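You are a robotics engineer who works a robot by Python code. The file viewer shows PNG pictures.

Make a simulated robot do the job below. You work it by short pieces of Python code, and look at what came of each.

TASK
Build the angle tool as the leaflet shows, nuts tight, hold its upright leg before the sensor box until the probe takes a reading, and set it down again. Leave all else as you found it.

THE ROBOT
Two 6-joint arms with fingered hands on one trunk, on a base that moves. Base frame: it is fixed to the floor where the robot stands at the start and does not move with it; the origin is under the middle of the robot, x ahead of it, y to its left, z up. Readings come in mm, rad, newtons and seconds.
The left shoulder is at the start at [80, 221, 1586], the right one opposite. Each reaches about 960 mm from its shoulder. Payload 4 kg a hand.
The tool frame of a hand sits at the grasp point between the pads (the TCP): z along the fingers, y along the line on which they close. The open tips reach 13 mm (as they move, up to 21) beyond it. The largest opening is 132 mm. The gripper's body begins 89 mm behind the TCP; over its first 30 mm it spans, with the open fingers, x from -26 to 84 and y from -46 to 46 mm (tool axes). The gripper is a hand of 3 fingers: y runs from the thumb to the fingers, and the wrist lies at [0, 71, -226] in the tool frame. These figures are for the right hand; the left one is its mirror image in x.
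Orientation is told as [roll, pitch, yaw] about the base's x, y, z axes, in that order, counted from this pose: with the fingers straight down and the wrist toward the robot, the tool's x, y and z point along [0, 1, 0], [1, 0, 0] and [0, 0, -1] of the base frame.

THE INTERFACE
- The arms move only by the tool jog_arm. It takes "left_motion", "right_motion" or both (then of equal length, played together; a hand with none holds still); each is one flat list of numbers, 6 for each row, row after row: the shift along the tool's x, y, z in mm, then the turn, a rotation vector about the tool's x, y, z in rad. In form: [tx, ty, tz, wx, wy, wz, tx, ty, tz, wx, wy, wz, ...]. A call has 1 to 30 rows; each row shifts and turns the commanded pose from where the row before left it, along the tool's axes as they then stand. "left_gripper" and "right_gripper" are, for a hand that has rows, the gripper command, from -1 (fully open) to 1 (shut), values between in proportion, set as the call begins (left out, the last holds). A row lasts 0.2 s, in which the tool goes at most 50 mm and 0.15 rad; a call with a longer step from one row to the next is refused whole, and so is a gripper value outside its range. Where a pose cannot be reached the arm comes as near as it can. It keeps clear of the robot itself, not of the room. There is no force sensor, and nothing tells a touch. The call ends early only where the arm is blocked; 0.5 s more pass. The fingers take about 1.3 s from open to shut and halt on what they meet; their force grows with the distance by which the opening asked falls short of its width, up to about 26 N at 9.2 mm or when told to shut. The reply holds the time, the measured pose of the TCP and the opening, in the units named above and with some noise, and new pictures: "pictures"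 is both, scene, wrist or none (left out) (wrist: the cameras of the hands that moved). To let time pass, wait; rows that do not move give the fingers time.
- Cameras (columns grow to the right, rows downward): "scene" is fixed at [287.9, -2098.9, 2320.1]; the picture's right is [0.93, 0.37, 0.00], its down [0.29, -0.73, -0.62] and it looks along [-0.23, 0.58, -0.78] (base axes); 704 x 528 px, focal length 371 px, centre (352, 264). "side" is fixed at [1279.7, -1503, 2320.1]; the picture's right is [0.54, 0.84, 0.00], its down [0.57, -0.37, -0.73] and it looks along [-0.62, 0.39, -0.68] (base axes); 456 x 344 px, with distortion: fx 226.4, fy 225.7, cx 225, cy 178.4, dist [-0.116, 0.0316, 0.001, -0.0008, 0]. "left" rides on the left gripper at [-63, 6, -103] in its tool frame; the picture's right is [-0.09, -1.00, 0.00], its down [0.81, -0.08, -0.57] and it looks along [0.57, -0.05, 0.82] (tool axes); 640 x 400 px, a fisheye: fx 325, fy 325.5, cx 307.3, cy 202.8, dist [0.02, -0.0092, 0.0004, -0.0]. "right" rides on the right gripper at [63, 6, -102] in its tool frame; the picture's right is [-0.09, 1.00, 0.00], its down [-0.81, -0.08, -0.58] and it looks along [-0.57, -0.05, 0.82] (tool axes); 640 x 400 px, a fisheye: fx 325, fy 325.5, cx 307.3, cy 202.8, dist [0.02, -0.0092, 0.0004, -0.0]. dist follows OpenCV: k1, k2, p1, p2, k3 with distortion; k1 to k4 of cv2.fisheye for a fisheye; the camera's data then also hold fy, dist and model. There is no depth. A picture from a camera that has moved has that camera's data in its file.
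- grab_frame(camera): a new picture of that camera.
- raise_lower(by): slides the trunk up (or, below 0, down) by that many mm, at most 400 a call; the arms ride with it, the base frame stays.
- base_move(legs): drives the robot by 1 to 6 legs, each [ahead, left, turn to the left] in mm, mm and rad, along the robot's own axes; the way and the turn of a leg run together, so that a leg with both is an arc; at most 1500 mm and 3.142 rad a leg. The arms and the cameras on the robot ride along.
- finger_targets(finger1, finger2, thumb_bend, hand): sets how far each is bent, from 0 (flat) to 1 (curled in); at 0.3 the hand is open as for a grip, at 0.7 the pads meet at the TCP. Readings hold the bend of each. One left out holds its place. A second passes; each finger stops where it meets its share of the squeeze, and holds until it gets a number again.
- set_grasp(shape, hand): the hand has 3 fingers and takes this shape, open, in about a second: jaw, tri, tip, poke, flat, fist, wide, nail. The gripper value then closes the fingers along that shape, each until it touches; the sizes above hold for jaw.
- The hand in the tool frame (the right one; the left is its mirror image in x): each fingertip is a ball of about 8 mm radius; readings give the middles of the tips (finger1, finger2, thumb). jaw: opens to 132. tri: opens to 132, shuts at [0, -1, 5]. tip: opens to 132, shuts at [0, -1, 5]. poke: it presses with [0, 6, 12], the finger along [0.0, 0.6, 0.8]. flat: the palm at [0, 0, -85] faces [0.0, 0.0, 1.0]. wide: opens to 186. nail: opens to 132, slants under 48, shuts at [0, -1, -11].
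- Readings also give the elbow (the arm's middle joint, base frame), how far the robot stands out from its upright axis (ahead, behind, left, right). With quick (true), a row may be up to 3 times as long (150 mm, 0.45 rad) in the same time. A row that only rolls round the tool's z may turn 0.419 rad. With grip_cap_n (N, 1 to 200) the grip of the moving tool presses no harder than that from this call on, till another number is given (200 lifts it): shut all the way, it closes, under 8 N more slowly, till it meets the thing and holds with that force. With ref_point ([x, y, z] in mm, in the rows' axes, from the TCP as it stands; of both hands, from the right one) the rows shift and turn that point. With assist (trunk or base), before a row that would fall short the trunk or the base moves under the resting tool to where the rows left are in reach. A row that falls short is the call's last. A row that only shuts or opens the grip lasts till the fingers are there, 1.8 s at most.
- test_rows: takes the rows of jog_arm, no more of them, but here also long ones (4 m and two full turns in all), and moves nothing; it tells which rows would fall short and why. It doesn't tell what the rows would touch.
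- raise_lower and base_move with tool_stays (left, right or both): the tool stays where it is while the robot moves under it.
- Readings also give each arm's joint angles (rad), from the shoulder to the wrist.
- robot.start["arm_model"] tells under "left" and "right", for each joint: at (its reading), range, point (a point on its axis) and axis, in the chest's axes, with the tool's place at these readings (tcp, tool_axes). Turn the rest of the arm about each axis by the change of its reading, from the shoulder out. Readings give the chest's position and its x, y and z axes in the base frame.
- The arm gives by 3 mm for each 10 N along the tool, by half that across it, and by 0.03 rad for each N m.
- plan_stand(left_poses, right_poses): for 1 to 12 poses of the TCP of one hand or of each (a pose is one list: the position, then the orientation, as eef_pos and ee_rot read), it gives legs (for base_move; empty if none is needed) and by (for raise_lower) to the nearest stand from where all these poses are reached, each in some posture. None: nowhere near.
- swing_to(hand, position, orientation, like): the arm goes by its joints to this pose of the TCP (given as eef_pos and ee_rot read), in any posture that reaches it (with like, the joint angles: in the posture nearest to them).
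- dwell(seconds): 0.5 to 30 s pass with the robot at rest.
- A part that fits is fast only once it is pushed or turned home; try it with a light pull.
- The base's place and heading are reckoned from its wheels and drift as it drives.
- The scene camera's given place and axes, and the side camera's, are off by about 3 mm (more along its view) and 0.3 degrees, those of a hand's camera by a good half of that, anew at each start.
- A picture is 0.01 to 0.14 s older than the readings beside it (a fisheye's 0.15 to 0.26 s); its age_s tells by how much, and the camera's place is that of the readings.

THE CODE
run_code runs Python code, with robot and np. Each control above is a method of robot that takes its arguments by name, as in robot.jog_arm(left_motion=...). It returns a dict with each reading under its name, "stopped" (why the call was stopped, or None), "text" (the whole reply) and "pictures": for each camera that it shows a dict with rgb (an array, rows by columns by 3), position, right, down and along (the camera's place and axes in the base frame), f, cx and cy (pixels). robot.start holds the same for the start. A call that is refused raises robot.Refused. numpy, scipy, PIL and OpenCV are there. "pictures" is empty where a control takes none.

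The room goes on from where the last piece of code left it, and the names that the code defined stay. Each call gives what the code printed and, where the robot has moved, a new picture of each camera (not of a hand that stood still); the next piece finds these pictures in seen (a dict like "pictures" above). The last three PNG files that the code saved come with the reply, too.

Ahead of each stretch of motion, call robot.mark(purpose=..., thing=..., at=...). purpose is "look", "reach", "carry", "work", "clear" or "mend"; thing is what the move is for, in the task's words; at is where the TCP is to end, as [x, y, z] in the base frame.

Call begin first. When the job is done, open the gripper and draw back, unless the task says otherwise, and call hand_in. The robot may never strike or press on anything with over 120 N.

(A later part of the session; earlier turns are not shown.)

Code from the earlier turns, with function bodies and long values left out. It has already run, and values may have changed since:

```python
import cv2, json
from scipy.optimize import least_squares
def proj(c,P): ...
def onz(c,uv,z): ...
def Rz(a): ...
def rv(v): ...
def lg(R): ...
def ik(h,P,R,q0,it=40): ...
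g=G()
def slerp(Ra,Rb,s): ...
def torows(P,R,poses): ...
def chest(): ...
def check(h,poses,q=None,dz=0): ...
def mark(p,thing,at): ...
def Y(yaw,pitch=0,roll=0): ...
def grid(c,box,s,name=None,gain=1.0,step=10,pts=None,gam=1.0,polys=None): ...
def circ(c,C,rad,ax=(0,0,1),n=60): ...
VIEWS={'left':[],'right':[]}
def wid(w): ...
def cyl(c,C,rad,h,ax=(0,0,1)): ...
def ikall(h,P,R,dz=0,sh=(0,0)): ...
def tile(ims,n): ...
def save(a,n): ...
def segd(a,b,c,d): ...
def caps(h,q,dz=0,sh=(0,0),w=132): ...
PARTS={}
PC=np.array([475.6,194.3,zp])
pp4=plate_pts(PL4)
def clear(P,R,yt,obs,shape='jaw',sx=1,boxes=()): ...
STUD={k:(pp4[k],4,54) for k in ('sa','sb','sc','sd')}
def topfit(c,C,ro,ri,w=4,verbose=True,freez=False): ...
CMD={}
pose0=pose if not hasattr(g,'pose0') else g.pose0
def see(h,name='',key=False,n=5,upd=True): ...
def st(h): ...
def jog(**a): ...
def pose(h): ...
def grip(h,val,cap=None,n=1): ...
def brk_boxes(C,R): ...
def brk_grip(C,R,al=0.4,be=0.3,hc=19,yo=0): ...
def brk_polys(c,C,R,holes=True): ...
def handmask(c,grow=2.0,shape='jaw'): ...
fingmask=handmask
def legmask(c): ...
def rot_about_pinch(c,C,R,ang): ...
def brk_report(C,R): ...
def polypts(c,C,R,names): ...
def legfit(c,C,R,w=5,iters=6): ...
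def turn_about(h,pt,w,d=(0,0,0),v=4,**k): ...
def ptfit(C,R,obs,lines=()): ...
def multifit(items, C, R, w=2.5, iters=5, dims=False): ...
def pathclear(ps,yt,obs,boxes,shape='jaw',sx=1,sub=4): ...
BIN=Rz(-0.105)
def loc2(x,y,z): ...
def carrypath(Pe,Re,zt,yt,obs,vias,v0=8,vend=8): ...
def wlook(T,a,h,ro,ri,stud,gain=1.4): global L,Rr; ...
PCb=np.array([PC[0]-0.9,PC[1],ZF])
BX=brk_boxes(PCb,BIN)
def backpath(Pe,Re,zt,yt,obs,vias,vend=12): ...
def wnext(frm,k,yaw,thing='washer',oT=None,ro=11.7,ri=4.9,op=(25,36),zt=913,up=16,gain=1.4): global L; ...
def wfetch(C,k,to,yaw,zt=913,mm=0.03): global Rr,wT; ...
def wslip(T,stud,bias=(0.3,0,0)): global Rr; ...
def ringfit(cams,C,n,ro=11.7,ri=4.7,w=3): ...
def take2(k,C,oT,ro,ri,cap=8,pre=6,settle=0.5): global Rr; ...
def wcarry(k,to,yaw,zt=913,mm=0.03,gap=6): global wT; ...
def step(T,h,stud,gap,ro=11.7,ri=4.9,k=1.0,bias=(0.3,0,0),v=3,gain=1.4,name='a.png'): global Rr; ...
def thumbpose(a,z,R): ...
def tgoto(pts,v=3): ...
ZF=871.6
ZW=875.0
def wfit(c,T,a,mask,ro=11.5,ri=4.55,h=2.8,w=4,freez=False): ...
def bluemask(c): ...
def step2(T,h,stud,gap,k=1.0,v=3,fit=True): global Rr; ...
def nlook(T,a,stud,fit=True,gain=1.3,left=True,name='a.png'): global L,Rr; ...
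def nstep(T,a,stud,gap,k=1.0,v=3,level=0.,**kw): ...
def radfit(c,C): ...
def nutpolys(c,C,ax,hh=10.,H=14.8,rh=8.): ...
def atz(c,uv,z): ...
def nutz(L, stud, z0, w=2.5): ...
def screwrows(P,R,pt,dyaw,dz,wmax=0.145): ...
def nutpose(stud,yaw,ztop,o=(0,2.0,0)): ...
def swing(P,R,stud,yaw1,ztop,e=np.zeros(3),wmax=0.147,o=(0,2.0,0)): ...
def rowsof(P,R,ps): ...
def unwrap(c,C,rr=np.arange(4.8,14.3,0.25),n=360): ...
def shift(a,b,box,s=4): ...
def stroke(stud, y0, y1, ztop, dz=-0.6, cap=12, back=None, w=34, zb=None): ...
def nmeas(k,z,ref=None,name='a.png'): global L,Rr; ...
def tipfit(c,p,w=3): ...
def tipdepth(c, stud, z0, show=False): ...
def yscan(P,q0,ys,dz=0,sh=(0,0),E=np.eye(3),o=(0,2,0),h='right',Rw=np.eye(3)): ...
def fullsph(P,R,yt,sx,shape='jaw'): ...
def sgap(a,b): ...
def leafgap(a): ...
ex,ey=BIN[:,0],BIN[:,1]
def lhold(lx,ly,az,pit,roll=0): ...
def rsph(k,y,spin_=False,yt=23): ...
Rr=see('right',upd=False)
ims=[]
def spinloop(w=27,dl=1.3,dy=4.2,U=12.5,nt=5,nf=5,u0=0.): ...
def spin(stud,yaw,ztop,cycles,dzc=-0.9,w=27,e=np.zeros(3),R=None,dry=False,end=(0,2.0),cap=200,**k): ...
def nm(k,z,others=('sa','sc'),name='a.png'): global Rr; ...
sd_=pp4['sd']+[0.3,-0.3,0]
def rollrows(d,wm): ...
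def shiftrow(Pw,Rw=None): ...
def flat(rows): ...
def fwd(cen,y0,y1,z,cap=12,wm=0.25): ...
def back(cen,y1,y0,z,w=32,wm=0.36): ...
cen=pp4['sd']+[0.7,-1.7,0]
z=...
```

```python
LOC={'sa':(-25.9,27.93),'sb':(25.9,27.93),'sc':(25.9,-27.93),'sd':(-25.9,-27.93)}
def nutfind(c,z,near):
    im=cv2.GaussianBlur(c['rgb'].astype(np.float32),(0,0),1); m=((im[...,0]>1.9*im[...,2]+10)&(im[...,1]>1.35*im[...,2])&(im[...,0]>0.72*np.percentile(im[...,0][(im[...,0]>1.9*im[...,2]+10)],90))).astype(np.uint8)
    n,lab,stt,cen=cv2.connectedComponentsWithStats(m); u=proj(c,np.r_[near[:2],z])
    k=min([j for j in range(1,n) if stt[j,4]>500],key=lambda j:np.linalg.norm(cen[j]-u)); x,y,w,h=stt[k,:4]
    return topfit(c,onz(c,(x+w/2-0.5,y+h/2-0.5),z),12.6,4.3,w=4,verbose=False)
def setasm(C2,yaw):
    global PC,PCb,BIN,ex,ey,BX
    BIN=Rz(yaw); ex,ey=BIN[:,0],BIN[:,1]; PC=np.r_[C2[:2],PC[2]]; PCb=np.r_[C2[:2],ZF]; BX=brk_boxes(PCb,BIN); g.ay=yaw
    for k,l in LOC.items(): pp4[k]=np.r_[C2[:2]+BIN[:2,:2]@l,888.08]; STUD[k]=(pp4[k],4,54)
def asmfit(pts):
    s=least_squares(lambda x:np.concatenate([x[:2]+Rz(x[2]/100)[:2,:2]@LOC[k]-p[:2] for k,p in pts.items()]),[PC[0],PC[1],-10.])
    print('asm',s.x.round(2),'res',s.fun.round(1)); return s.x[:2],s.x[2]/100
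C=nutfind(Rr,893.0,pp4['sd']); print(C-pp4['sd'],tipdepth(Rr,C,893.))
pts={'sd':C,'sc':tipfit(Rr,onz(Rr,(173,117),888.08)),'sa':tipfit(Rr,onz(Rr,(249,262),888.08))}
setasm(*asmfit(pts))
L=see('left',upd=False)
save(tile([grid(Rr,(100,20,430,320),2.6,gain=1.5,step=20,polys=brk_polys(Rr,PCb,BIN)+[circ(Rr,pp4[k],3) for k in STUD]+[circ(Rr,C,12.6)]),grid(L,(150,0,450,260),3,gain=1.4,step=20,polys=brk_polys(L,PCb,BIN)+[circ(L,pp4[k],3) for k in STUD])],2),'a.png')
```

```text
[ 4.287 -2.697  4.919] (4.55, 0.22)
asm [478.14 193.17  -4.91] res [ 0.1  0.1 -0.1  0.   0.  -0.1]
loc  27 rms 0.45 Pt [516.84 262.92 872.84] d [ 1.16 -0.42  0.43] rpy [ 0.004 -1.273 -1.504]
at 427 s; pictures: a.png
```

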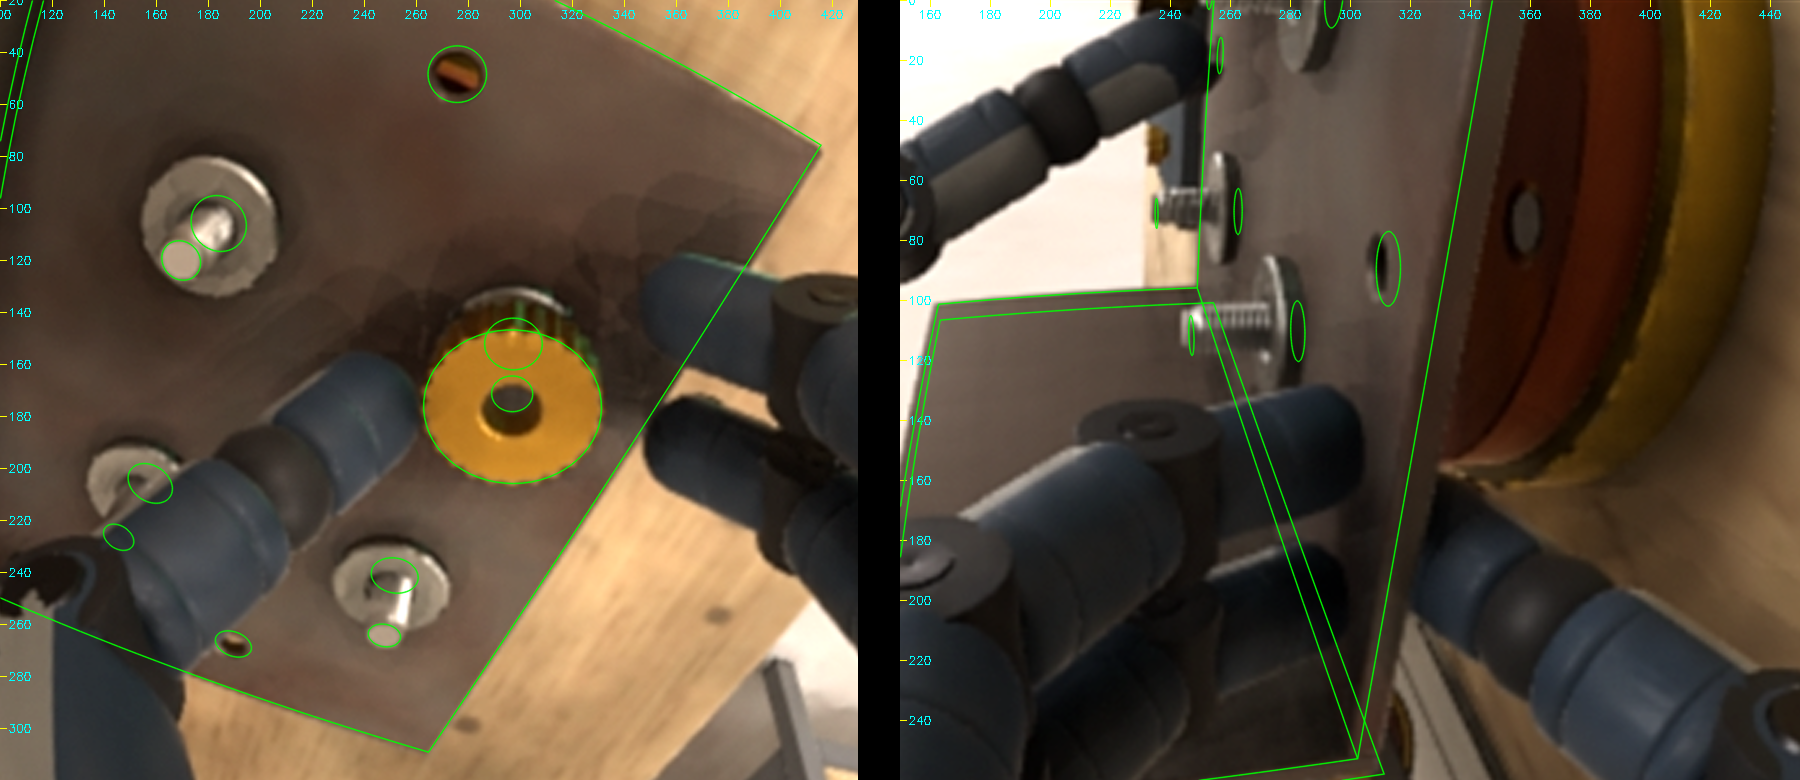

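```python
ys=np.arange(3.8,-2.5,-0.3); q0=np.array(g.r['right_joint angles']); Pl,Rl=pose('left'); qL=np.array(g.r['left_joint angles'])
print({k:g.r[k] for k in g.r if 'stand' in k or 'out' in k or 'trunk' in k})
print('             ',' '.join('%4.1f'%y for y in ys))
for sh in ((0,80),(0,130),(0,180)):
  for dz in (70,100,130):
    c,Rc=chest(); c=c+[sh[0],sh[1],dz]; ql,e,m=ik('left',Rc.T@(Pl-c),Rc.T@Rl,qL)
    print(sh,dz,'left',ql.round(1),round(m,2),e<1e-3,'tray',[(k,[y for y in np.arange(-3.0,3.1,0.5) if any(mm>0.1 and q[3]>0.4 and q[5]<0 for q,mm in ikall('right',p,Y(y),dz,sh))]) for k,p in (('nutC',PARTS['nutC']),('nutD',PARTS['nutD']))] if False else '')
    for k in ('sd','sa'):
        o=yscan(np.r_[pp4[k][:2],892.],q0,ys,dz,sh); 
        gp=min(min(segd(a,b,c_,d)-r-s for (a,b,r) in caps('right',q,dz,sh,w=30)[:5] for (c_,d,s) in caps('left',ql,dz,sh,w=5)) for _,m,q in o if m>-8)
        print('   ',k,'gap %3d'%gp,' '.join('%4d'%round(m*100) if m>-8 else '   X' for _,m,_ in o))
```

```text
{"right joints allow a turn about the tool's z of": [1.571, -0.175], 'trunk travel left (down, up)': [-659.0, 181.0], 'stands out': [555.0, 290.0, 526.0, 320.0]}
               3.8  3.5  3.2  2.9  2.6  2.3  2.0  1.7  1.4  1.1  0.8  0.5  0.2 -0.1 -0.4 -0.7 -1.0 -1.3 -1.6 -1.9 -2.2
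(0, 80) 70 left [ 0.4  0.2  0.   1.1  0.5 -1.5 -1.9] 0.49 True tray 
    sd gap  53   -9   30   65   66   48   31   15    0  -11  -19  -23  -22  -17   -8    4   19   36   54   71   56   19
    sa gap  24    1   41   75   65   48   32   17    4   -5  -10  -12  -11   -6    2   14   29   45   62   79   48    9
(0, 80) 100 left [ 0.4  0.3  0.   0.9  0.6 -1.4 -2. ] 0.58 True tray 
    sd gap  53   -9   33   70   73   55   38   22    8   -2   -9  -13  -12   -8    0   12   26   43   60   78   60   22
    sa gap  24    3   44   80   73   55   39   25   14    7    3    2    3    6   12   23   36   52   69   86   51   11
(0, 80) 130 left [ 0.4  0.4  0.   0.7  0.6 -1.3 -2.1] 0.67 True tray 
    sd gap  53   -9   37   75   81   63   45   30   17    8    2   -1    0    3   10   20   34   50   68   86   65   24
    sa gap  24    4   48   85   80   63   47   34   26   23    X    X    X    X   25   32   45   60   77   92   56   13
(0, 130) 70 left [ 0.3  0.2  0.   1.1  0.6 -1.5 -1.8] 0.53 True tray 
    sd gap  53  -21   19   56   69   51   33   16    0  -13  -22  -28  -29  -24  -16   -4   11   28   46   64   65   30
    sa gap  24   -9   31   66   66   49   31   15    1  -10  -18  -22  -21  -16   -7    5   20   37   54   72   55   19
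(0, 130) 100 left [ 0.3  0.2  0.   1.   0.6 -1.4 -1.9] 0.62 True tray 
    sd gap  53  -21   22   60   76   58   40   23    8   -5  -14  -19  -19  -15   -8    4   18   35   53   71   70   33
    sa gap  24   -8   34   71   73   56   38   22    9   -1   -8  -11  -10   -6    2   13   27   44   61   79   60   21
(0, 130) 130 left [ 0.3  0.3  0.   0.8  0.6 -1.3 -2. ] 0.73 True tray 
    sd gap  53  -22   24   65   83   65   47   30   16    4   -4   -8   -9   -6    1   12   26   42   60   78   75   36
    sa gap  24   -8   37   76   81   63   46   30   18    9    4    1    2    5   12   22   35   51   69   87   64   24
(0, 180) 70 left [ 0.1  0.2  0.   1.2  0.6 -1.4 -1.7] 0.58 True tray 
    sd gap  53  -34    7   45   73   55   37   19    2  -12  -23  -30  -33  -30  -22  -11    3   20   38   57   74   42
    sa gap  24  -20   20   57   69   51   33   16    1  -12  -22  -27  -28  -23  -15   -3   12   29   47   65   64   29
(0, 180) 100 left [ 0.1  0.2  0.   1.   0.6 -1.3 -1.8] 0.67 True tray 
    sd gap  53  -35    8   49   80   62   43   26    9   -4  -15  -22  -24  -21  -14   -3   10   27   45   64   80   46
    sa gap  24  -20   23   61   76   58   40   23    8   -4  -13  -18  -18  -14   -7    5   19   36   54   72   69   32
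(0, 180) 130 left [ 0.1  0.3  0.   0.9  0.6 -1.2 -1.9] 0.77 True tray 
    sd gap  53  -37   10   53   88   69   50   33   17    4   -6  -12  -14  -12   -5    5   18   34   52   71   85   50
    sa gap  24  -21   25   65   83   65   47   30   16    5   -3   -7   -8   -4    3   13   27   43   61   79   74   35
at 427 s; pictures: none, as the robot has not moved
```

```python
ys=np.arange(3.8,-2.6,-0.3)
print('          ',' '.join('%4.1f'%y for y in ys))
for t in (0.15,0.22):
  E=rv([-t,0,0]); print('wrist',(Y(0)@E@[0,71,-226]).round())
  for dz in (0,40,70,100):
    for k in ('sd','sa'):
        o=yscan(np.r_[pp4[k][:2],892.],q0,ys,dz,(0,0),E,o=(0,2,0)); print(t,k,'%3d'%dz,' '.join('%4d'%round(m*100) if m>-8 else '   X' for _,m,_ in o))
```

```text
3.8  3.5  3.2  2.9  2.6  2.3  2.0  1.7  1.4  1.1  0.8  0.5  0.2 -0.1 -0.4 -0.7 -1.0 -1.3 -1.6 -1.9 -2.2 -2.5
wrist [ 36.   0. 234.]
0.15 sd   0    2   33   57   45   32   18    4   -8  -18  -25  -27  -25  -18   -8    5   18   32   46   57   32    0  -32
0.15 sa   0    9   41   61   49   36   23   10   -1  -10  -15  -16  -13   -6    4   16   29   42   55   58   27   -6  -39
0.15 sd  40    3   36   67   55   41   27   14    2   -7  -13  -15  -13   -7    3   14   28   42   56   66   35    1  -33
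0.15 sa  40   11   45   72   60   46   33   21   11    3   -1   -2    0    6   15   26   39   52   65   62   29   -6  -41
0.15 sd  70    4   38   71   63   49   35   22   11    2   -4   -6   -4    2   11   22   36   50   63   69   37    2  -34
0.15 sa  70   12   48   80   68   55   42   30   21   15   12   11   13   18   25   35   48   61   74   65   31   -5  -42
0.15 sd 100    5   41   75   71   57   43   31   20   12    7    5    7   12   20   31   44   58   72   73   40    3  -35
0.15 sa 100   14   51   71   65   58   48   37   24    3    X    X    X  -13    X    X    X    X    X    X    X    X    X
wrist [ 20.   0. 236.]
0.22 sd   0    1   32   54   43   31   18    6   -6  -16  -22  -24  -22  -15   -5    6   19   32   44   54   30    0  -31
0.22 sa   0    8   39   59   48   36   24   11    1   -8  -13  -14  -11   -4    5   17   29   42   54   55   25   -6  -38
0.22 sd  40    2   34   64   54   41   28   16    4   -5  -11  -13  -10   -4    5   16   29   42   54   63   32    1  -32
0.22 sa  40   10   42   70   59   47   34   22   12    4   -1   -2    1    7   17   28   40   52   64   59   27   -6  -39
0.22 sd  70    3   36   67   62   49   36   24   13    4   -1   -3   -1    4   13   24   37   50   62   66   34    1  -33
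0.22 sa  70   11   45   77   68   55   43   32   22   15   10    9   12   18   26   37   49   61   73   62   29   -6  -41
0.22 sd 100    4   38   71   70   58   45   33   22   14    8    7    9   14   23   33   45   58   71   69   37    2  -34
0.22 sa 100   12   48   65   61   57   52   43   34   28   24   23   25   30   38   48   55   59   63   66   32   -5  -42
at 427 s; pictures: none, as the robot has not moved
```

```python
c_,Rc=chest(); print(ik('left',Rc.T@(Pl-c_-[0,0,100]),Rc.T@Rl,qL))
ET=rv([-0.21,0,0]); SL=fullsph(Pl,Rl,9,-1)
def tpose(cen,yaw,zc,E=ET,o=(0,0.8,4.5)):
    R=Y(yaw)@E; return np.r_[cen[:2],zc]-R@np.array(o,float),R
for k in ('sd','sa'):
    print(k,' '.join('%.1f:%d/%d'%(y,sgap(SL,fullsph(*tpose(pp4[k],y,885.5),24,1)),clear(*tpose(pp4[k],y,885.5),24,{j:(pp4[j]+[0,0,2],13,20) for j in STUD if j!=k},'jaw',1,{'leg':BX['leg']})[0]) for y in np.arange(3.8,-2.3,-0.4)))
P_,R_=tpose(pp4['sd'],0,885.5); print([ (P_+R_@t).round(1) for t in ([12,15.6,5],[0,-19,4])],clear(P_,R_,17,{},'jaw',1,{'flat':BX['flat']}))
mark('work','nut',np.r_[pp4['sd'][:2],892])
g.r=robot.raise_lower(by=100,tool_stays='both'); CMD.clear(); print(g.r['stopped'],g.r['time'])
st('right'); st('left')
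Rr=see('right'); C=nutfind(Rr,893.0,pp4['sd']); print(C-pp4['sd'],Rr['Rt'].T@(C-Rr['Pt']),tipdepth(Rr,C,893.),chest()[0],g.r['left_fingertips'])
```

```text
(array([ 0.514,  0.433,  0.   ,  0.705,  0.516, -1.429, -2.166]), np.float64(3.054154693795335e-07), np.float64(0.5778324551310969))
sd 3.8:47/11 3.4:60/-2 3.0:76/-6 2.6:78/3 2.2:69/9 1.8:62/8 1.4:58/10 1.0:61/8 0.6:58/5 0.2:62/5 -0.2:69/6 -0.6:73/4 -1.0:76/10 -1.4:59/-2 -1.8:43/-3 -2.2:40/9
sa 3.8:0/11 3.4:12/-2 3.0:24/-6 2.6:35/3 2.2:41/11 1.8:30/-1 1.4:20/-3 1.0:16/7 0.6:18/5 0.2:17/5 -0.2:22/6 -0.6:28/4 -1.0:38/9 -1.4:40/9 -1.8:17/9 -2.2:1/8
[array([465.5, 178.5, 888.1]), array([431.4, 166.5, 881.9])] (0.5590673407598163, 'flat')
None 428.7
right t 428.7 P [447.5 166.2 892.9] e  rpy [-0.001 -0.004 -2.633] w 33.0 stopped None
left t 428.7 P [517.4 262.4 871. ] e  rpy [ 0.013 -1.278 -1.511] w 3.9 stopped None
loc  315 rms 0.24 Pt [447.8  166.21 892.39] d [ 0.2  -0.54 -0.87] rpy [-0.    -0.005 -2.633]
[-1.034  0.939  4.92 ] [-0.105 -2.419 -0.617] (4.61, 0.21) [   5.627    1.052 1504.8  ] [[-11.8, 7.4, 3.7], [12.6, 7.0, 5.2], [0.1, -9.6, 2.9]]
at 429 s; pictures: scene, side
```

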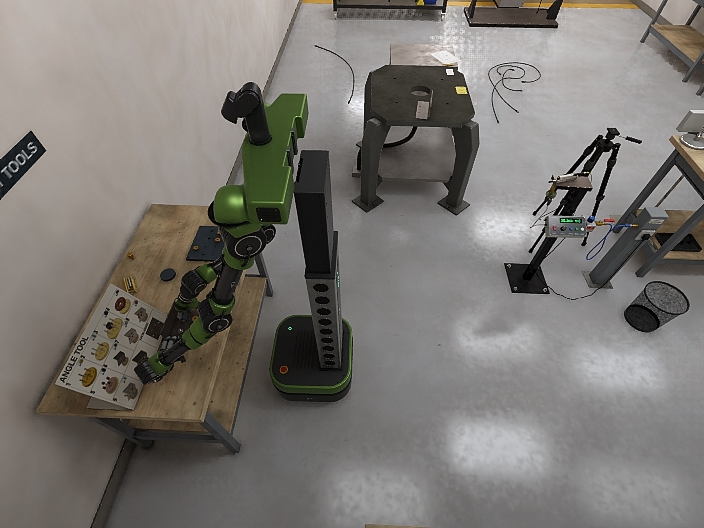

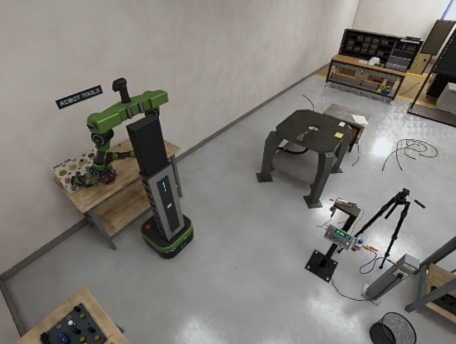

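```python
def asmlook(k,z,others,name='a.png',show=True):
    global Rr
    Rr=see('right'); C=nutfind(Rr,z,pp4[k]); d=C-pp4[k]; D=tipdepth(Rr,C,z); pts={k:C}; hm=fingmask(Rr,grow=4)
    for j in others:
        u=proj(Rr,pp4[j])
        if 15<u[0]<625 and 15<u[1]<385 and not hm[int(u[1]),int(u[0])]:
            pts[j]=tipfit(Rr,pp4[j]+np.r_[d[:2]*0.5,0],w=5) if j not in DONE else topfit(Rr,np.r_[pp4[j][:2]+d[:2]*0.5,DONE[j]],12.6,4.3,w=5,verbose=False)
    if len(pts)>1: setasm(*asmfit(pts))
    else: setasm(PC[:2]+d[:2],g.ay)
    U=unwrap(Rr,C); rr=np.arange(4.8,14.3,0.25); e=U[(rr>12.4)&(rr<13.2)][...,0].mean(0); g.kn=float(np.angle(np.fft.rfft(e)[24]))
    print('moved',d[:2].round(2),'tool',(Rr['Rt'].T@(C-Rr['Pt'])).round(1),'depth',D,'knurl %.2f'%g.kn,'asm yaw %.3f'%g.ay,list(pts))
    if show:
        u=proj(Rr,C); save(tile([grid(Rr,(u[0]-190,u[1]-160,u[0]+150,u[1]+140),2.2,gain=1.4,step=50,polys=brk_polys(Rr,PCb,BIN,)[:4]+[circ(Rr,pp4[j],3) for j in STUD if j!=k]),grid(Rr,(u[0]-50,u[1]-55,u[0]+50,u[1]+45),6.6,None,1.5,gam=0.8)],2),name)
    return C,D[0]
DONE={}
def arc(cen,y0,y1,z0,z1,E,wm,o=(0,0.8,4.5)):
    n=max(2,int(np.ceil(abs(y1-y0)/wm+0.8))); u=np.r_[0.6,np.ones(n-2),0.6]; t=np.cumsum(u)/u.sum()
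    return [tpose(cen,y0+(y1-y0)*s,z0+(z1-z0)*s,E,o) for s in t]
def playr(ps,**k):
    P,R=pose('right'); rows=torows(P,R,ps); assert len(rows)<=30,len(rows)
    ck=check('right',ps); assert ck['margin']>0.02 and ck['err']<0.002,ck
    if np.linalg.norm(rows[:,3:],axis=1).max()>0.149: k['quick']=True
    jog(right_motion=flat(rows),**k); P0,R0=pose0('right')
    if 'right' in CMD: P,R=CMD['right'][:2]; print('  t %.1f'%g.r['time'],'e',(P0-P).round(1),'rot err',lg(R0@R.T).round(3),[t[1] for t in g.r['right_fingertips']],g.r['stopped'])
    else: print('  STOPPED',g.r['stopped'])
def turn(cen,y0,y1,z0,E,cap=12,wm=0.21,pitch=1.6,o=(0,0.8,4.5)):
    p0=tpose(cen,y0,z0,E,o); playr([(p0[0]+[0,0,0.15],p0[1])]+arc(cen,y0,y1,z0,z0-pitch*(y0-y1)/2/np.pi,E,wm,o),right_gripper=1,grip_cap_n=cap)
def unwind(cen,y1,y0,z0,E,w=30,wm=0.33,o=(0,0.8,4.5),E1=None):
    p0=tpose(cen,y1,z0,E,o); playr([(p0[0]+[0,0,0.3],p0[1])]+arc(cen,y1,y0,z0+0.3,z0+0.3,E,wm,o),right_gripper=wid(w))
setasm(PC[:2]+(C-pp4['sd'])[:2]*0.7,g.ay-0.005); cen=C.copy()
grip('left',1,cap=200,n=1)
P,R=pose('right'); p0=tpose(cen,3.68,888.2)
playr([((P+p0[0])/2,slerp(R,p0[1],0.5)),p0])
turn(cen,3.68,-2.05,888.2,ET)
C,D=asmlook('sd',891.6,('sa','sb','sc'))
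```

```text
left t 429.2 P [517.4 262.2 871.1] e  rpy [ 0.014 -1.277 -1.513] w 3.5 stopped None
[[-11.8, 7.4, 3.7], [12.6, 7.0, 5.2], [0.1, -9.6, 2.9]]
  t 430.2 e [-0.9 -0.4 -0.2] rot err [ 0.003 -0.     0.   ] [24.0, 25.4, -24.0] None
  t 437.7 e [ 0.6 -0.1  0.1] rot err [ 0.001 -0.003 -0.001] [15.0, 15.3, -18.6] None
loc  178 rms 0.38 Pt [450.73 168.58 890.69] d [-0.59 -0.87 -1.  ] rpy [ 0.002 -0.207 -2.046]
   err vs cmd [ 0.07 -0.42 -0.28] [ 0.001 -0.003  0.004]
asm [477.4  192.86  -6.3 ] res [ 0.1  0.  -0.1 -0.4 -0.1  0.4]
moved [-0.38 -0.75] tool [-0.   2.4 -0.4] depth (3.13, 0.43) knurl 0.97 asm yaw -0.063 ['sd', 'sb', 'sc']
at 438 s; pictures: scene, right, side, a.png
```

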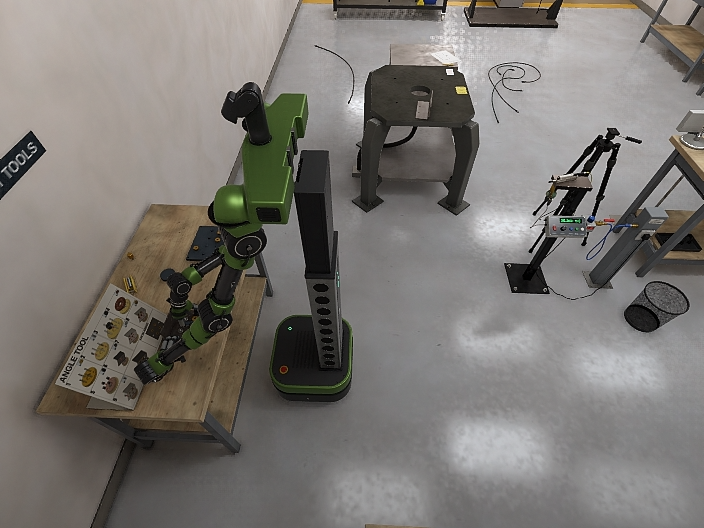

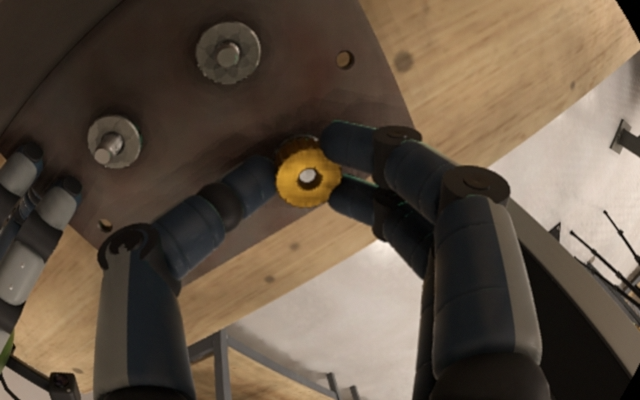

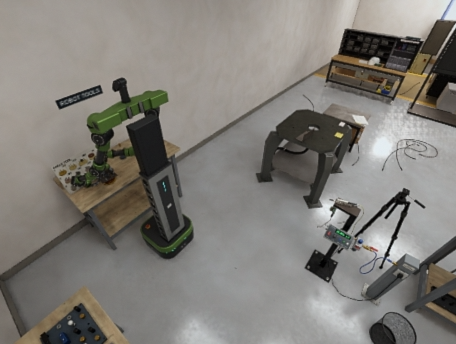

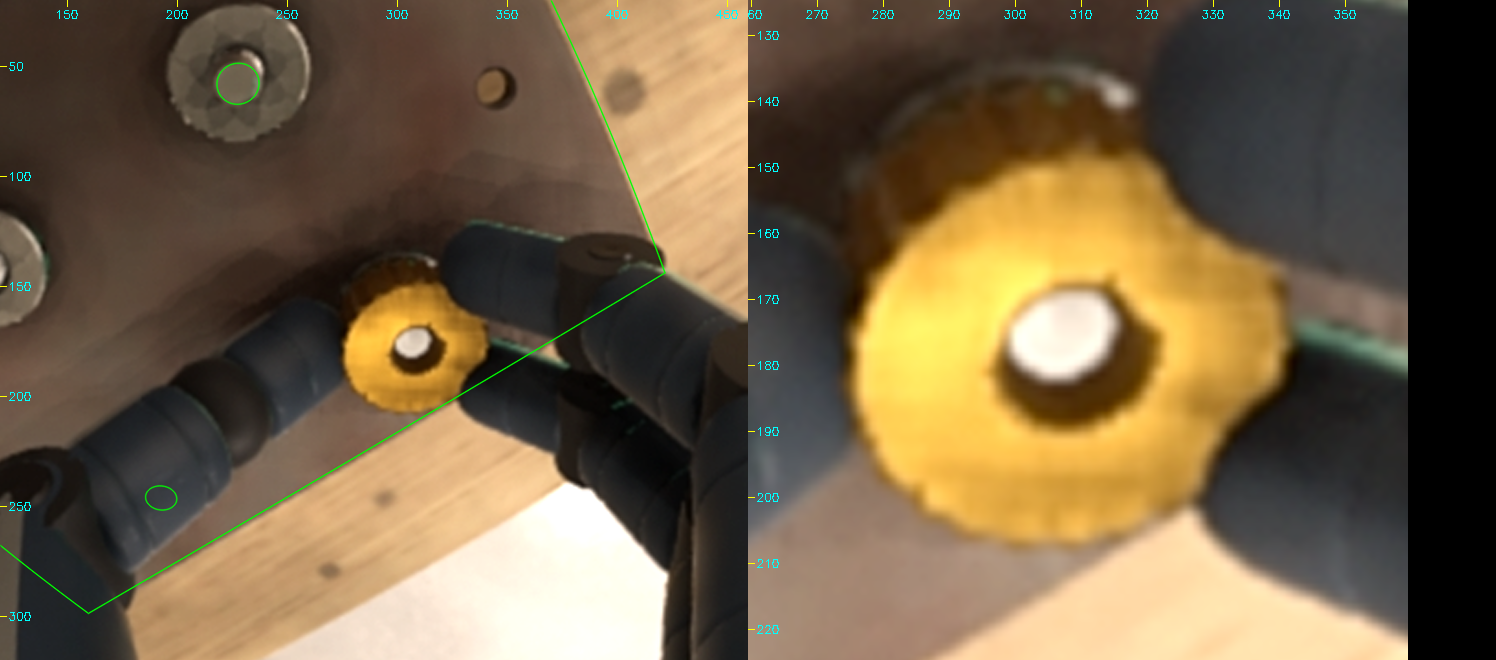

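```python
cen=C.copy(); E2=rv([-0.17,0,0])
unwind(cen,-2.05,3.68,887.0,E2,wm=0.33)
C,D=asmlook('sd',891.5,('sa','sb','sc'),name='b.png'); cen=C.copy()
turn(cen,3.68,-2.05,887.0,E2)
C,D=asmlook('sd',890.0,('sa','sb','sc'))
```

```text
t 442.2 e [ 0.2 -1.4 -0.4] rot err [-0.001 -0.005 -0.005] [23.9, 23.2, -24.1] None
loc  261 rms 0.36 Pt [452.28 166.49 890.67] d [ 1.41 -0.11 -0.56] rpy [ 0.005 -0.167 -2.616]
   err vs cmd [ 1.3  -0.89 -0.93] [-0.003 -0.005 -0.012]
asm [477.81 194.05  -5.78] res [ 0.1  0.   0.1 -0.1 -0.2  0.1]
moved [0.43 1.02] tool [-2.   1.3 -0.6] depth (3.62, 0.21) knurl 1.51 asm yaw -0.058 ['sd', 'sa', 'sc']
  t 448.9 e [ 0.5 -2.  -0.2] rot err [-0.     0.001  0.003] [13.7, 15.7, -18.8] None
loc  206 rms 0.28 Pt [450.29 167.85 888.9 ] d [-1.03  0.34 -1.15] rpy [-0.002 -0.17  -2.044]
   err vs cmd [-0.66 -1.17 -0.94] [0.001 0.001 0.006]
asm [476.79 192.99  -7.3 ] res [ 0.2 -0.1  0.  -0.5 -0.2  0.5]
moved [-1.61 -0.57] tool [-1.   1.6 -0.9] depth (2.02, 0.43) knurl -0.75 asm yaw -0.073 ['sd', 'sb', 'sc']
at 449 s; pictures: scene, side, b.png, a.png
```

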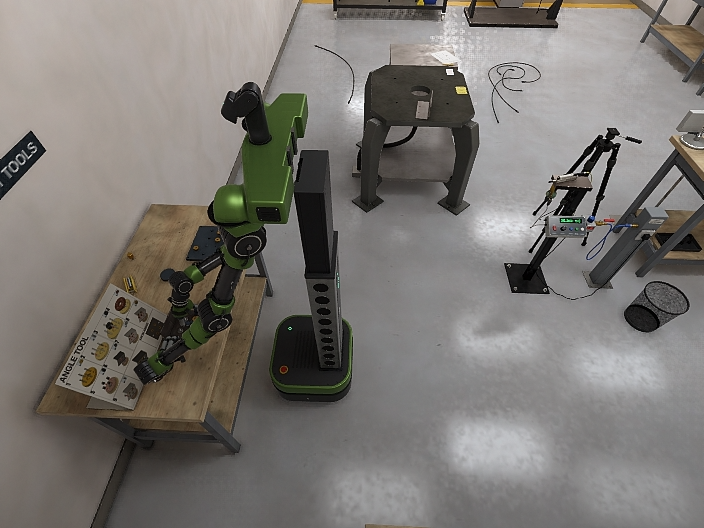

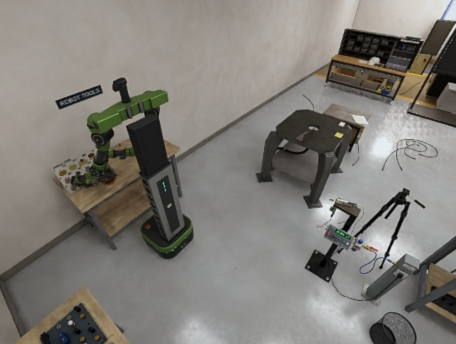

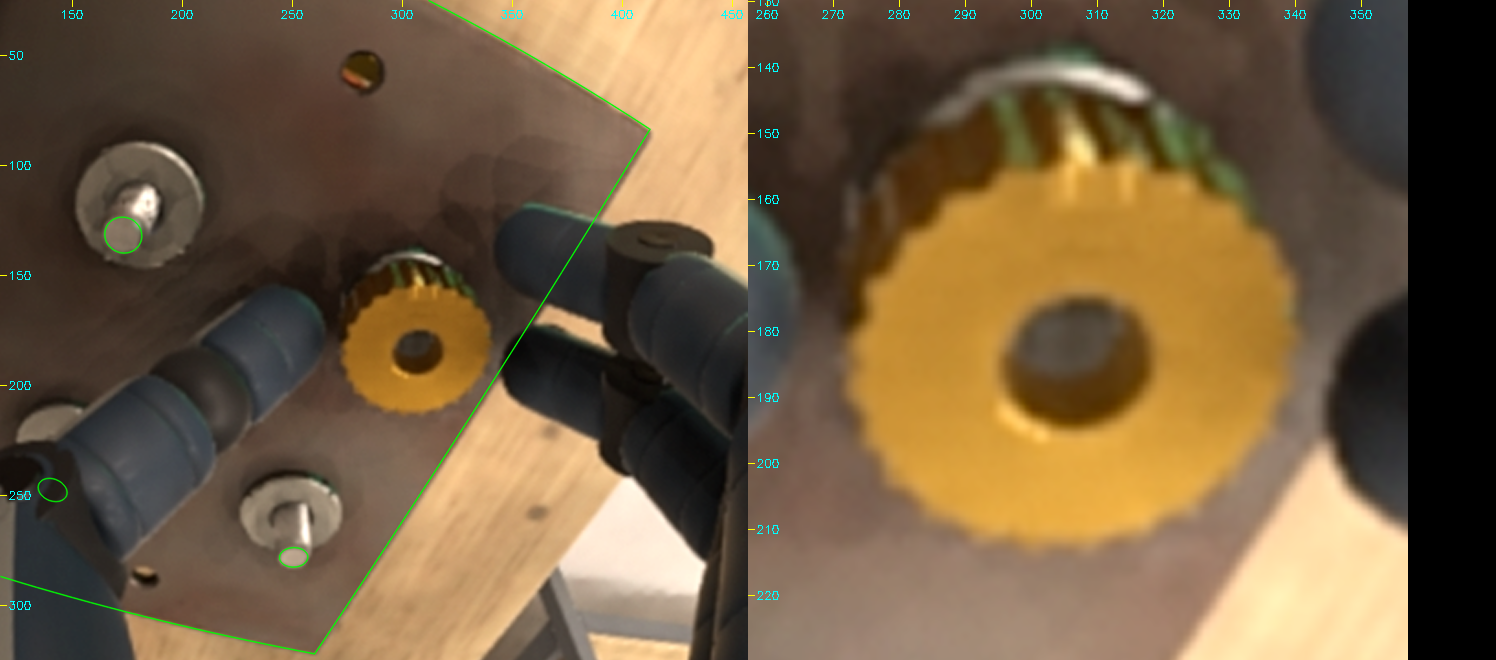

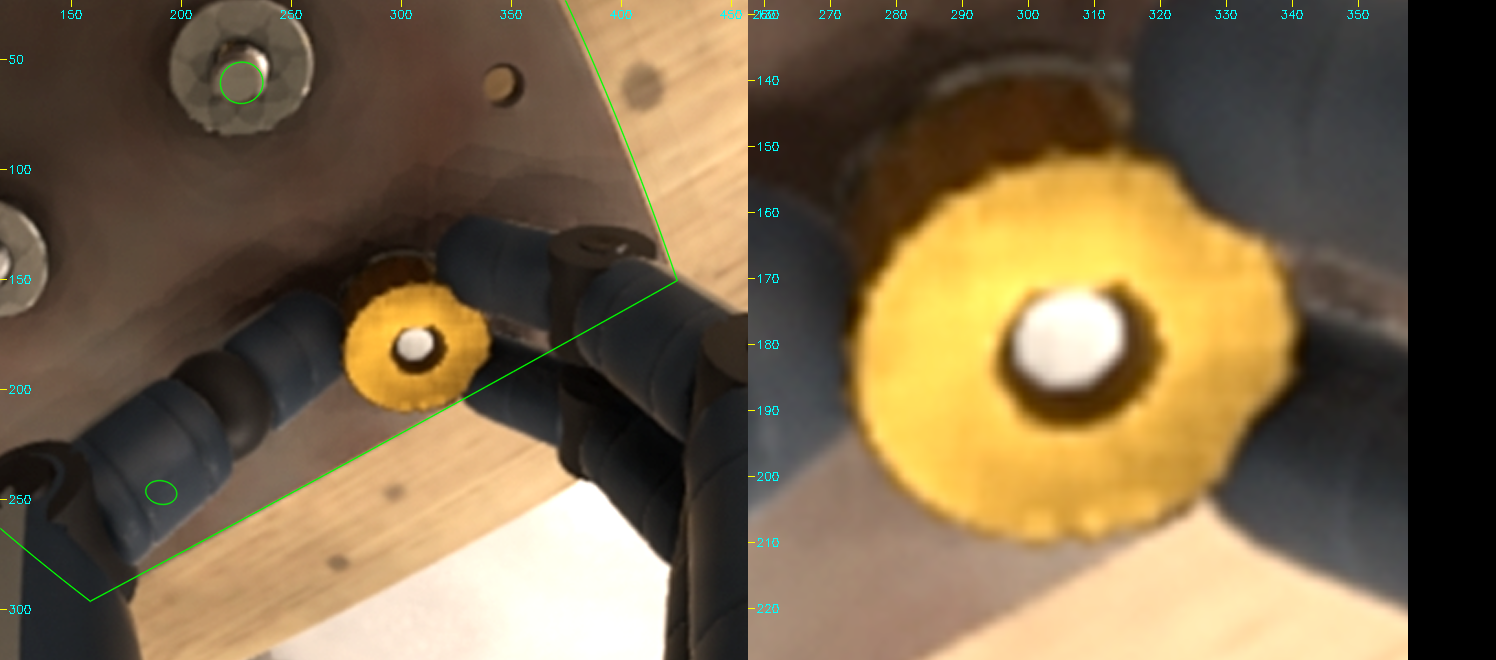

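```python
cen=C.copy()+[0.3,0.3,0]; E3=rv([-0.12,0,0])
unwind(cen,-2.05,2.6,885.8,E3,wm=0.33)
C,D=asmlook('sd',890.0,('sa','sb','sc'),name='b.png'); cen=C.copy()
turn(cen,2.6,-1.85,885.6,E3,cap=200,pitch=0.8)
C,D=asmlook('sd',889.5,('sa','sb','sc'))
```

```text
t 452.6 e [-1.1  1.9  0.5] rot err [ 0.003 -0.002  0.004] [22.5, 23.2, -24.3] None
loc  166 rms 0.61 Pt [449.91 168.04 890.49] d [ 1.13 -1.51 -0.84] rpy [-0.001 -0.119  2.595]
   err vs cmd [-0.25  1.33  0.01] [ 0.    -0.001 -0.005]
asm [477.24 193.3   -6.27] res [ 0.  -0.1  0.2  0.1 -0.2 -0. ]
moved [0.72 0.15] tool [ 0.9 -0.3  0.5] depth (2.21, 0.19) knurl -0.63 asm yaw -0.063 ['sd', 'sa', 'sb']
  t 457.8 e [ 1.7 -0.   0.4] rot err [0.002 0.003 0.005] [2.9, 18.5, -14.7] None
loc  196 rms 0.46 Pt [451.29 167.81 888.94] d [-0.08 -1.12 -1.2 ] rpy [-0.003 -0.118 -1.836]
   err vs cmd [ 1.29 -0.65 -0.47] [0.002 0.003 0.014]
asm [473.05 192.92  -9.66] res [ 1.8 -0.4  0.2  0.7 -2.  -0.4]
moved [-6.88  0.92] tool [-8.3  2.1 -0.3] depth (1.96, 0.37) knurl -2.26 asm yaw -0.097 ['sd', 'sb', 'sc']
at 458 s; pictures: scene, right, side, b.png, a.png
```

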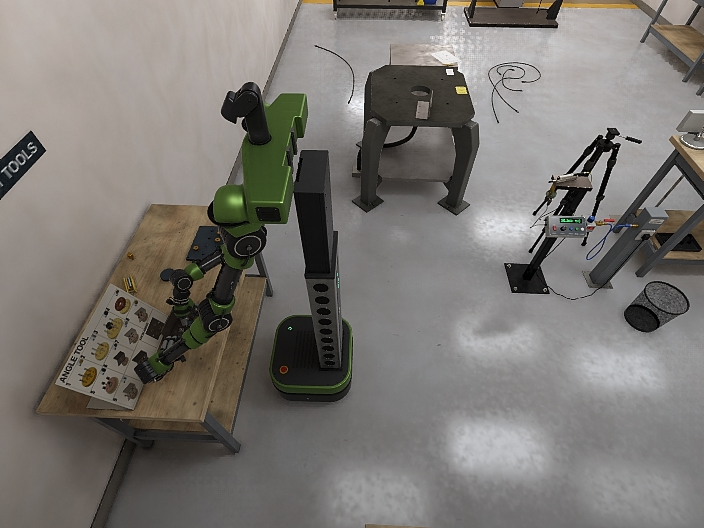

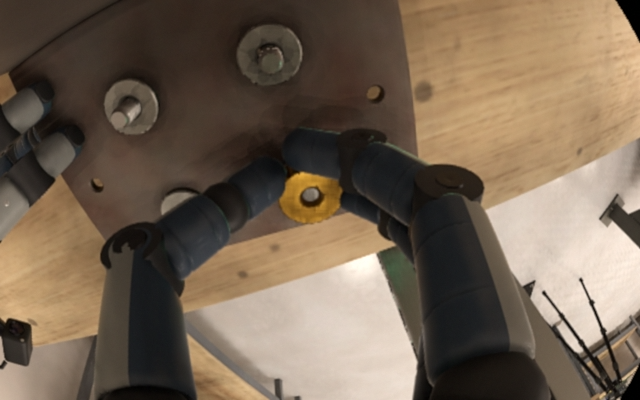

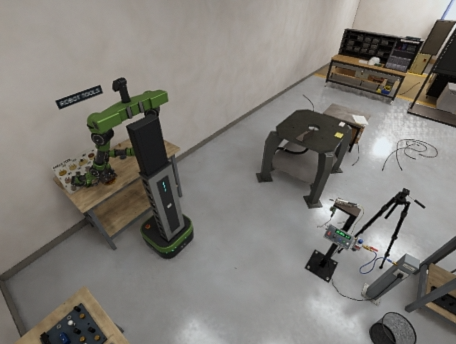

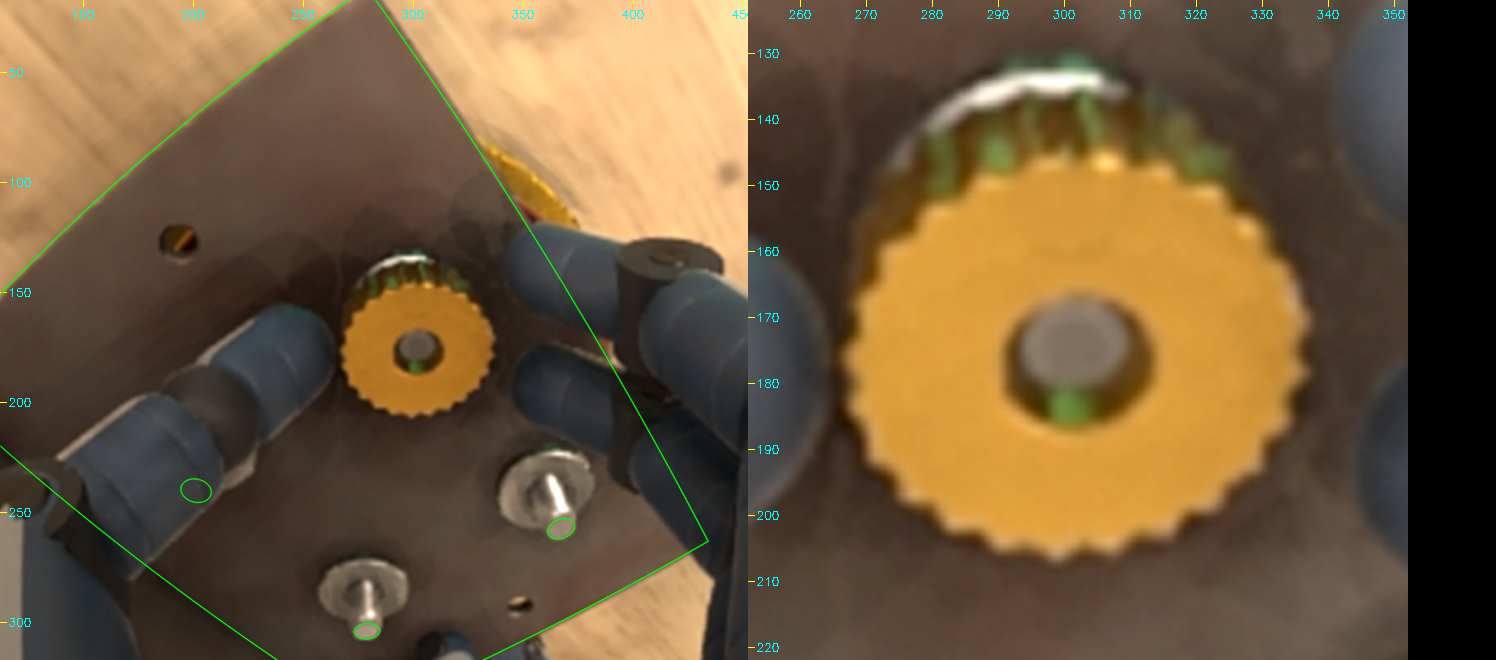

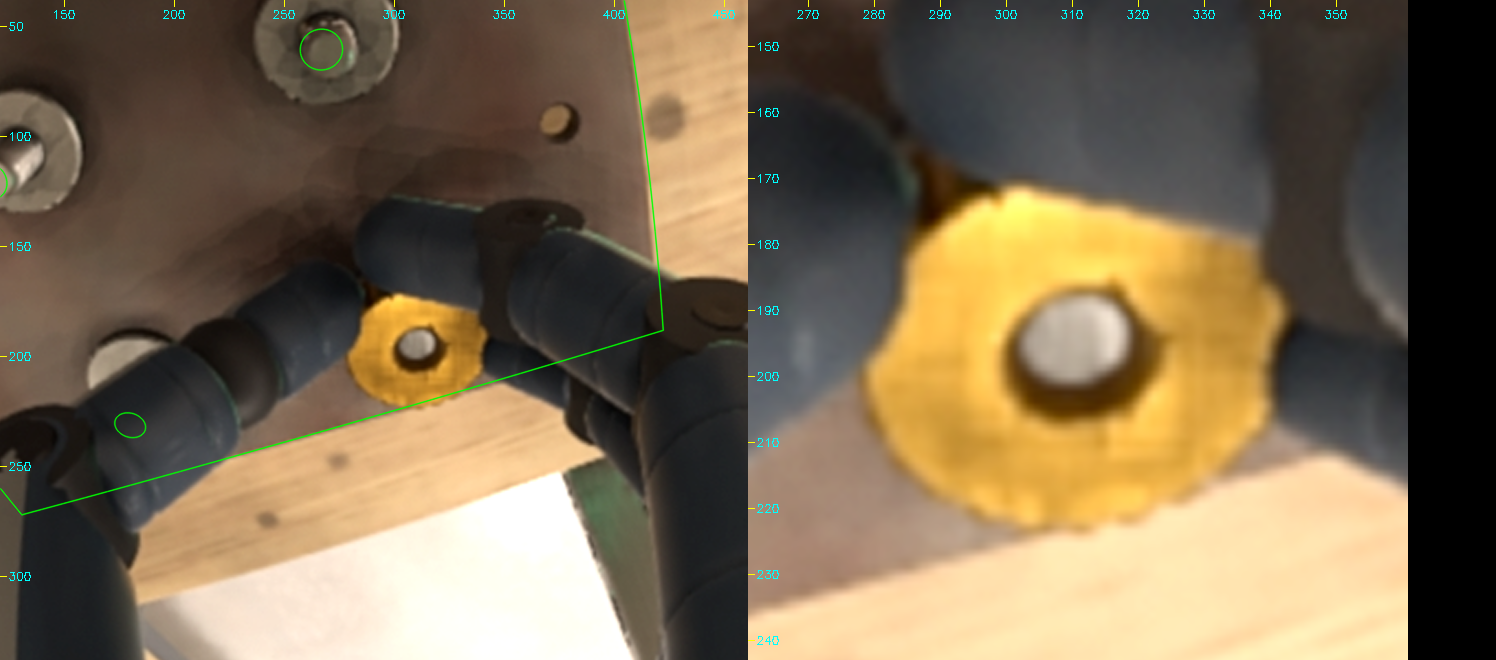

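```python
mark('clear','nut',np.r_[pp4['sd'][:2],915])
grip('right',wid(38),cap=15,n=1)
Rr=see('right'); L=see('left',upd=False)
C=nutfind(Rr,890.1,pp4['sd']); print(tipdepth(Rr,C,890.1))
pts={'sd':C,'sc':tipfit(Rr,onz(Rr,(271,60),888.08),w=5),'sb':tipfit(Rr,onz(Rr,(117,121),888.08),w=5)}
setasm(*asmfit(pts)); DONE['sd']=890.1
save(tile([grid(Rr,(40,10,450,320),2.2,gain=1.5,step=20,polys=brk_polys(Rr,PCb,BIN)+[circ(Rr,pp4[k],3) for k in STUD]+[circ(Rr,C,12.6)]),grid(L,(150,0,450,260),2.6,gain=1.4,step=20,polys=brk_polys(L,PCb,BIN)+[circ(L,pp4[k],3) for k in STUD])],2),'a.png')
print([(BIN.T@(L['Pt']+L['Rt']@t-PCb)).round(1) for t in L['tips']])
```

```text
right t 459.3 P [449.7 168.2 889.1] e [-1.1  0.2 -0. ] rpy [-0.005 -0.119 -1.848] w 39.9 stopped None
[[11.3, 28.7, 4.7], [-11.5, 27.9, 6.4], [0.6, -29.1, 4.1]]
loc  193 rms 0.25 Pt [448.88 168.15 888.86] d [-0.58 -0.82 -0.35] rpy [-0.004 -0.12  -1.849]
loc  28 rms 0.49 Pt [516.1  260.4  871.54] d [-1.13  0.16  0.31] rpy [ 0.004 -1.277 -1.508]
(1.91, 0.41)
asm [472.68 192.75 -11.12] res [ 0.1  0.  -0.1  0.1 -0.  -0.2]
[array([25. , 64.4,  5.9]), array([48.4, 67.7,  4.9]), array([ 35.8,  72.1, -10.1])]
at 459 s; pictures: scene, right, side, a.png
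```

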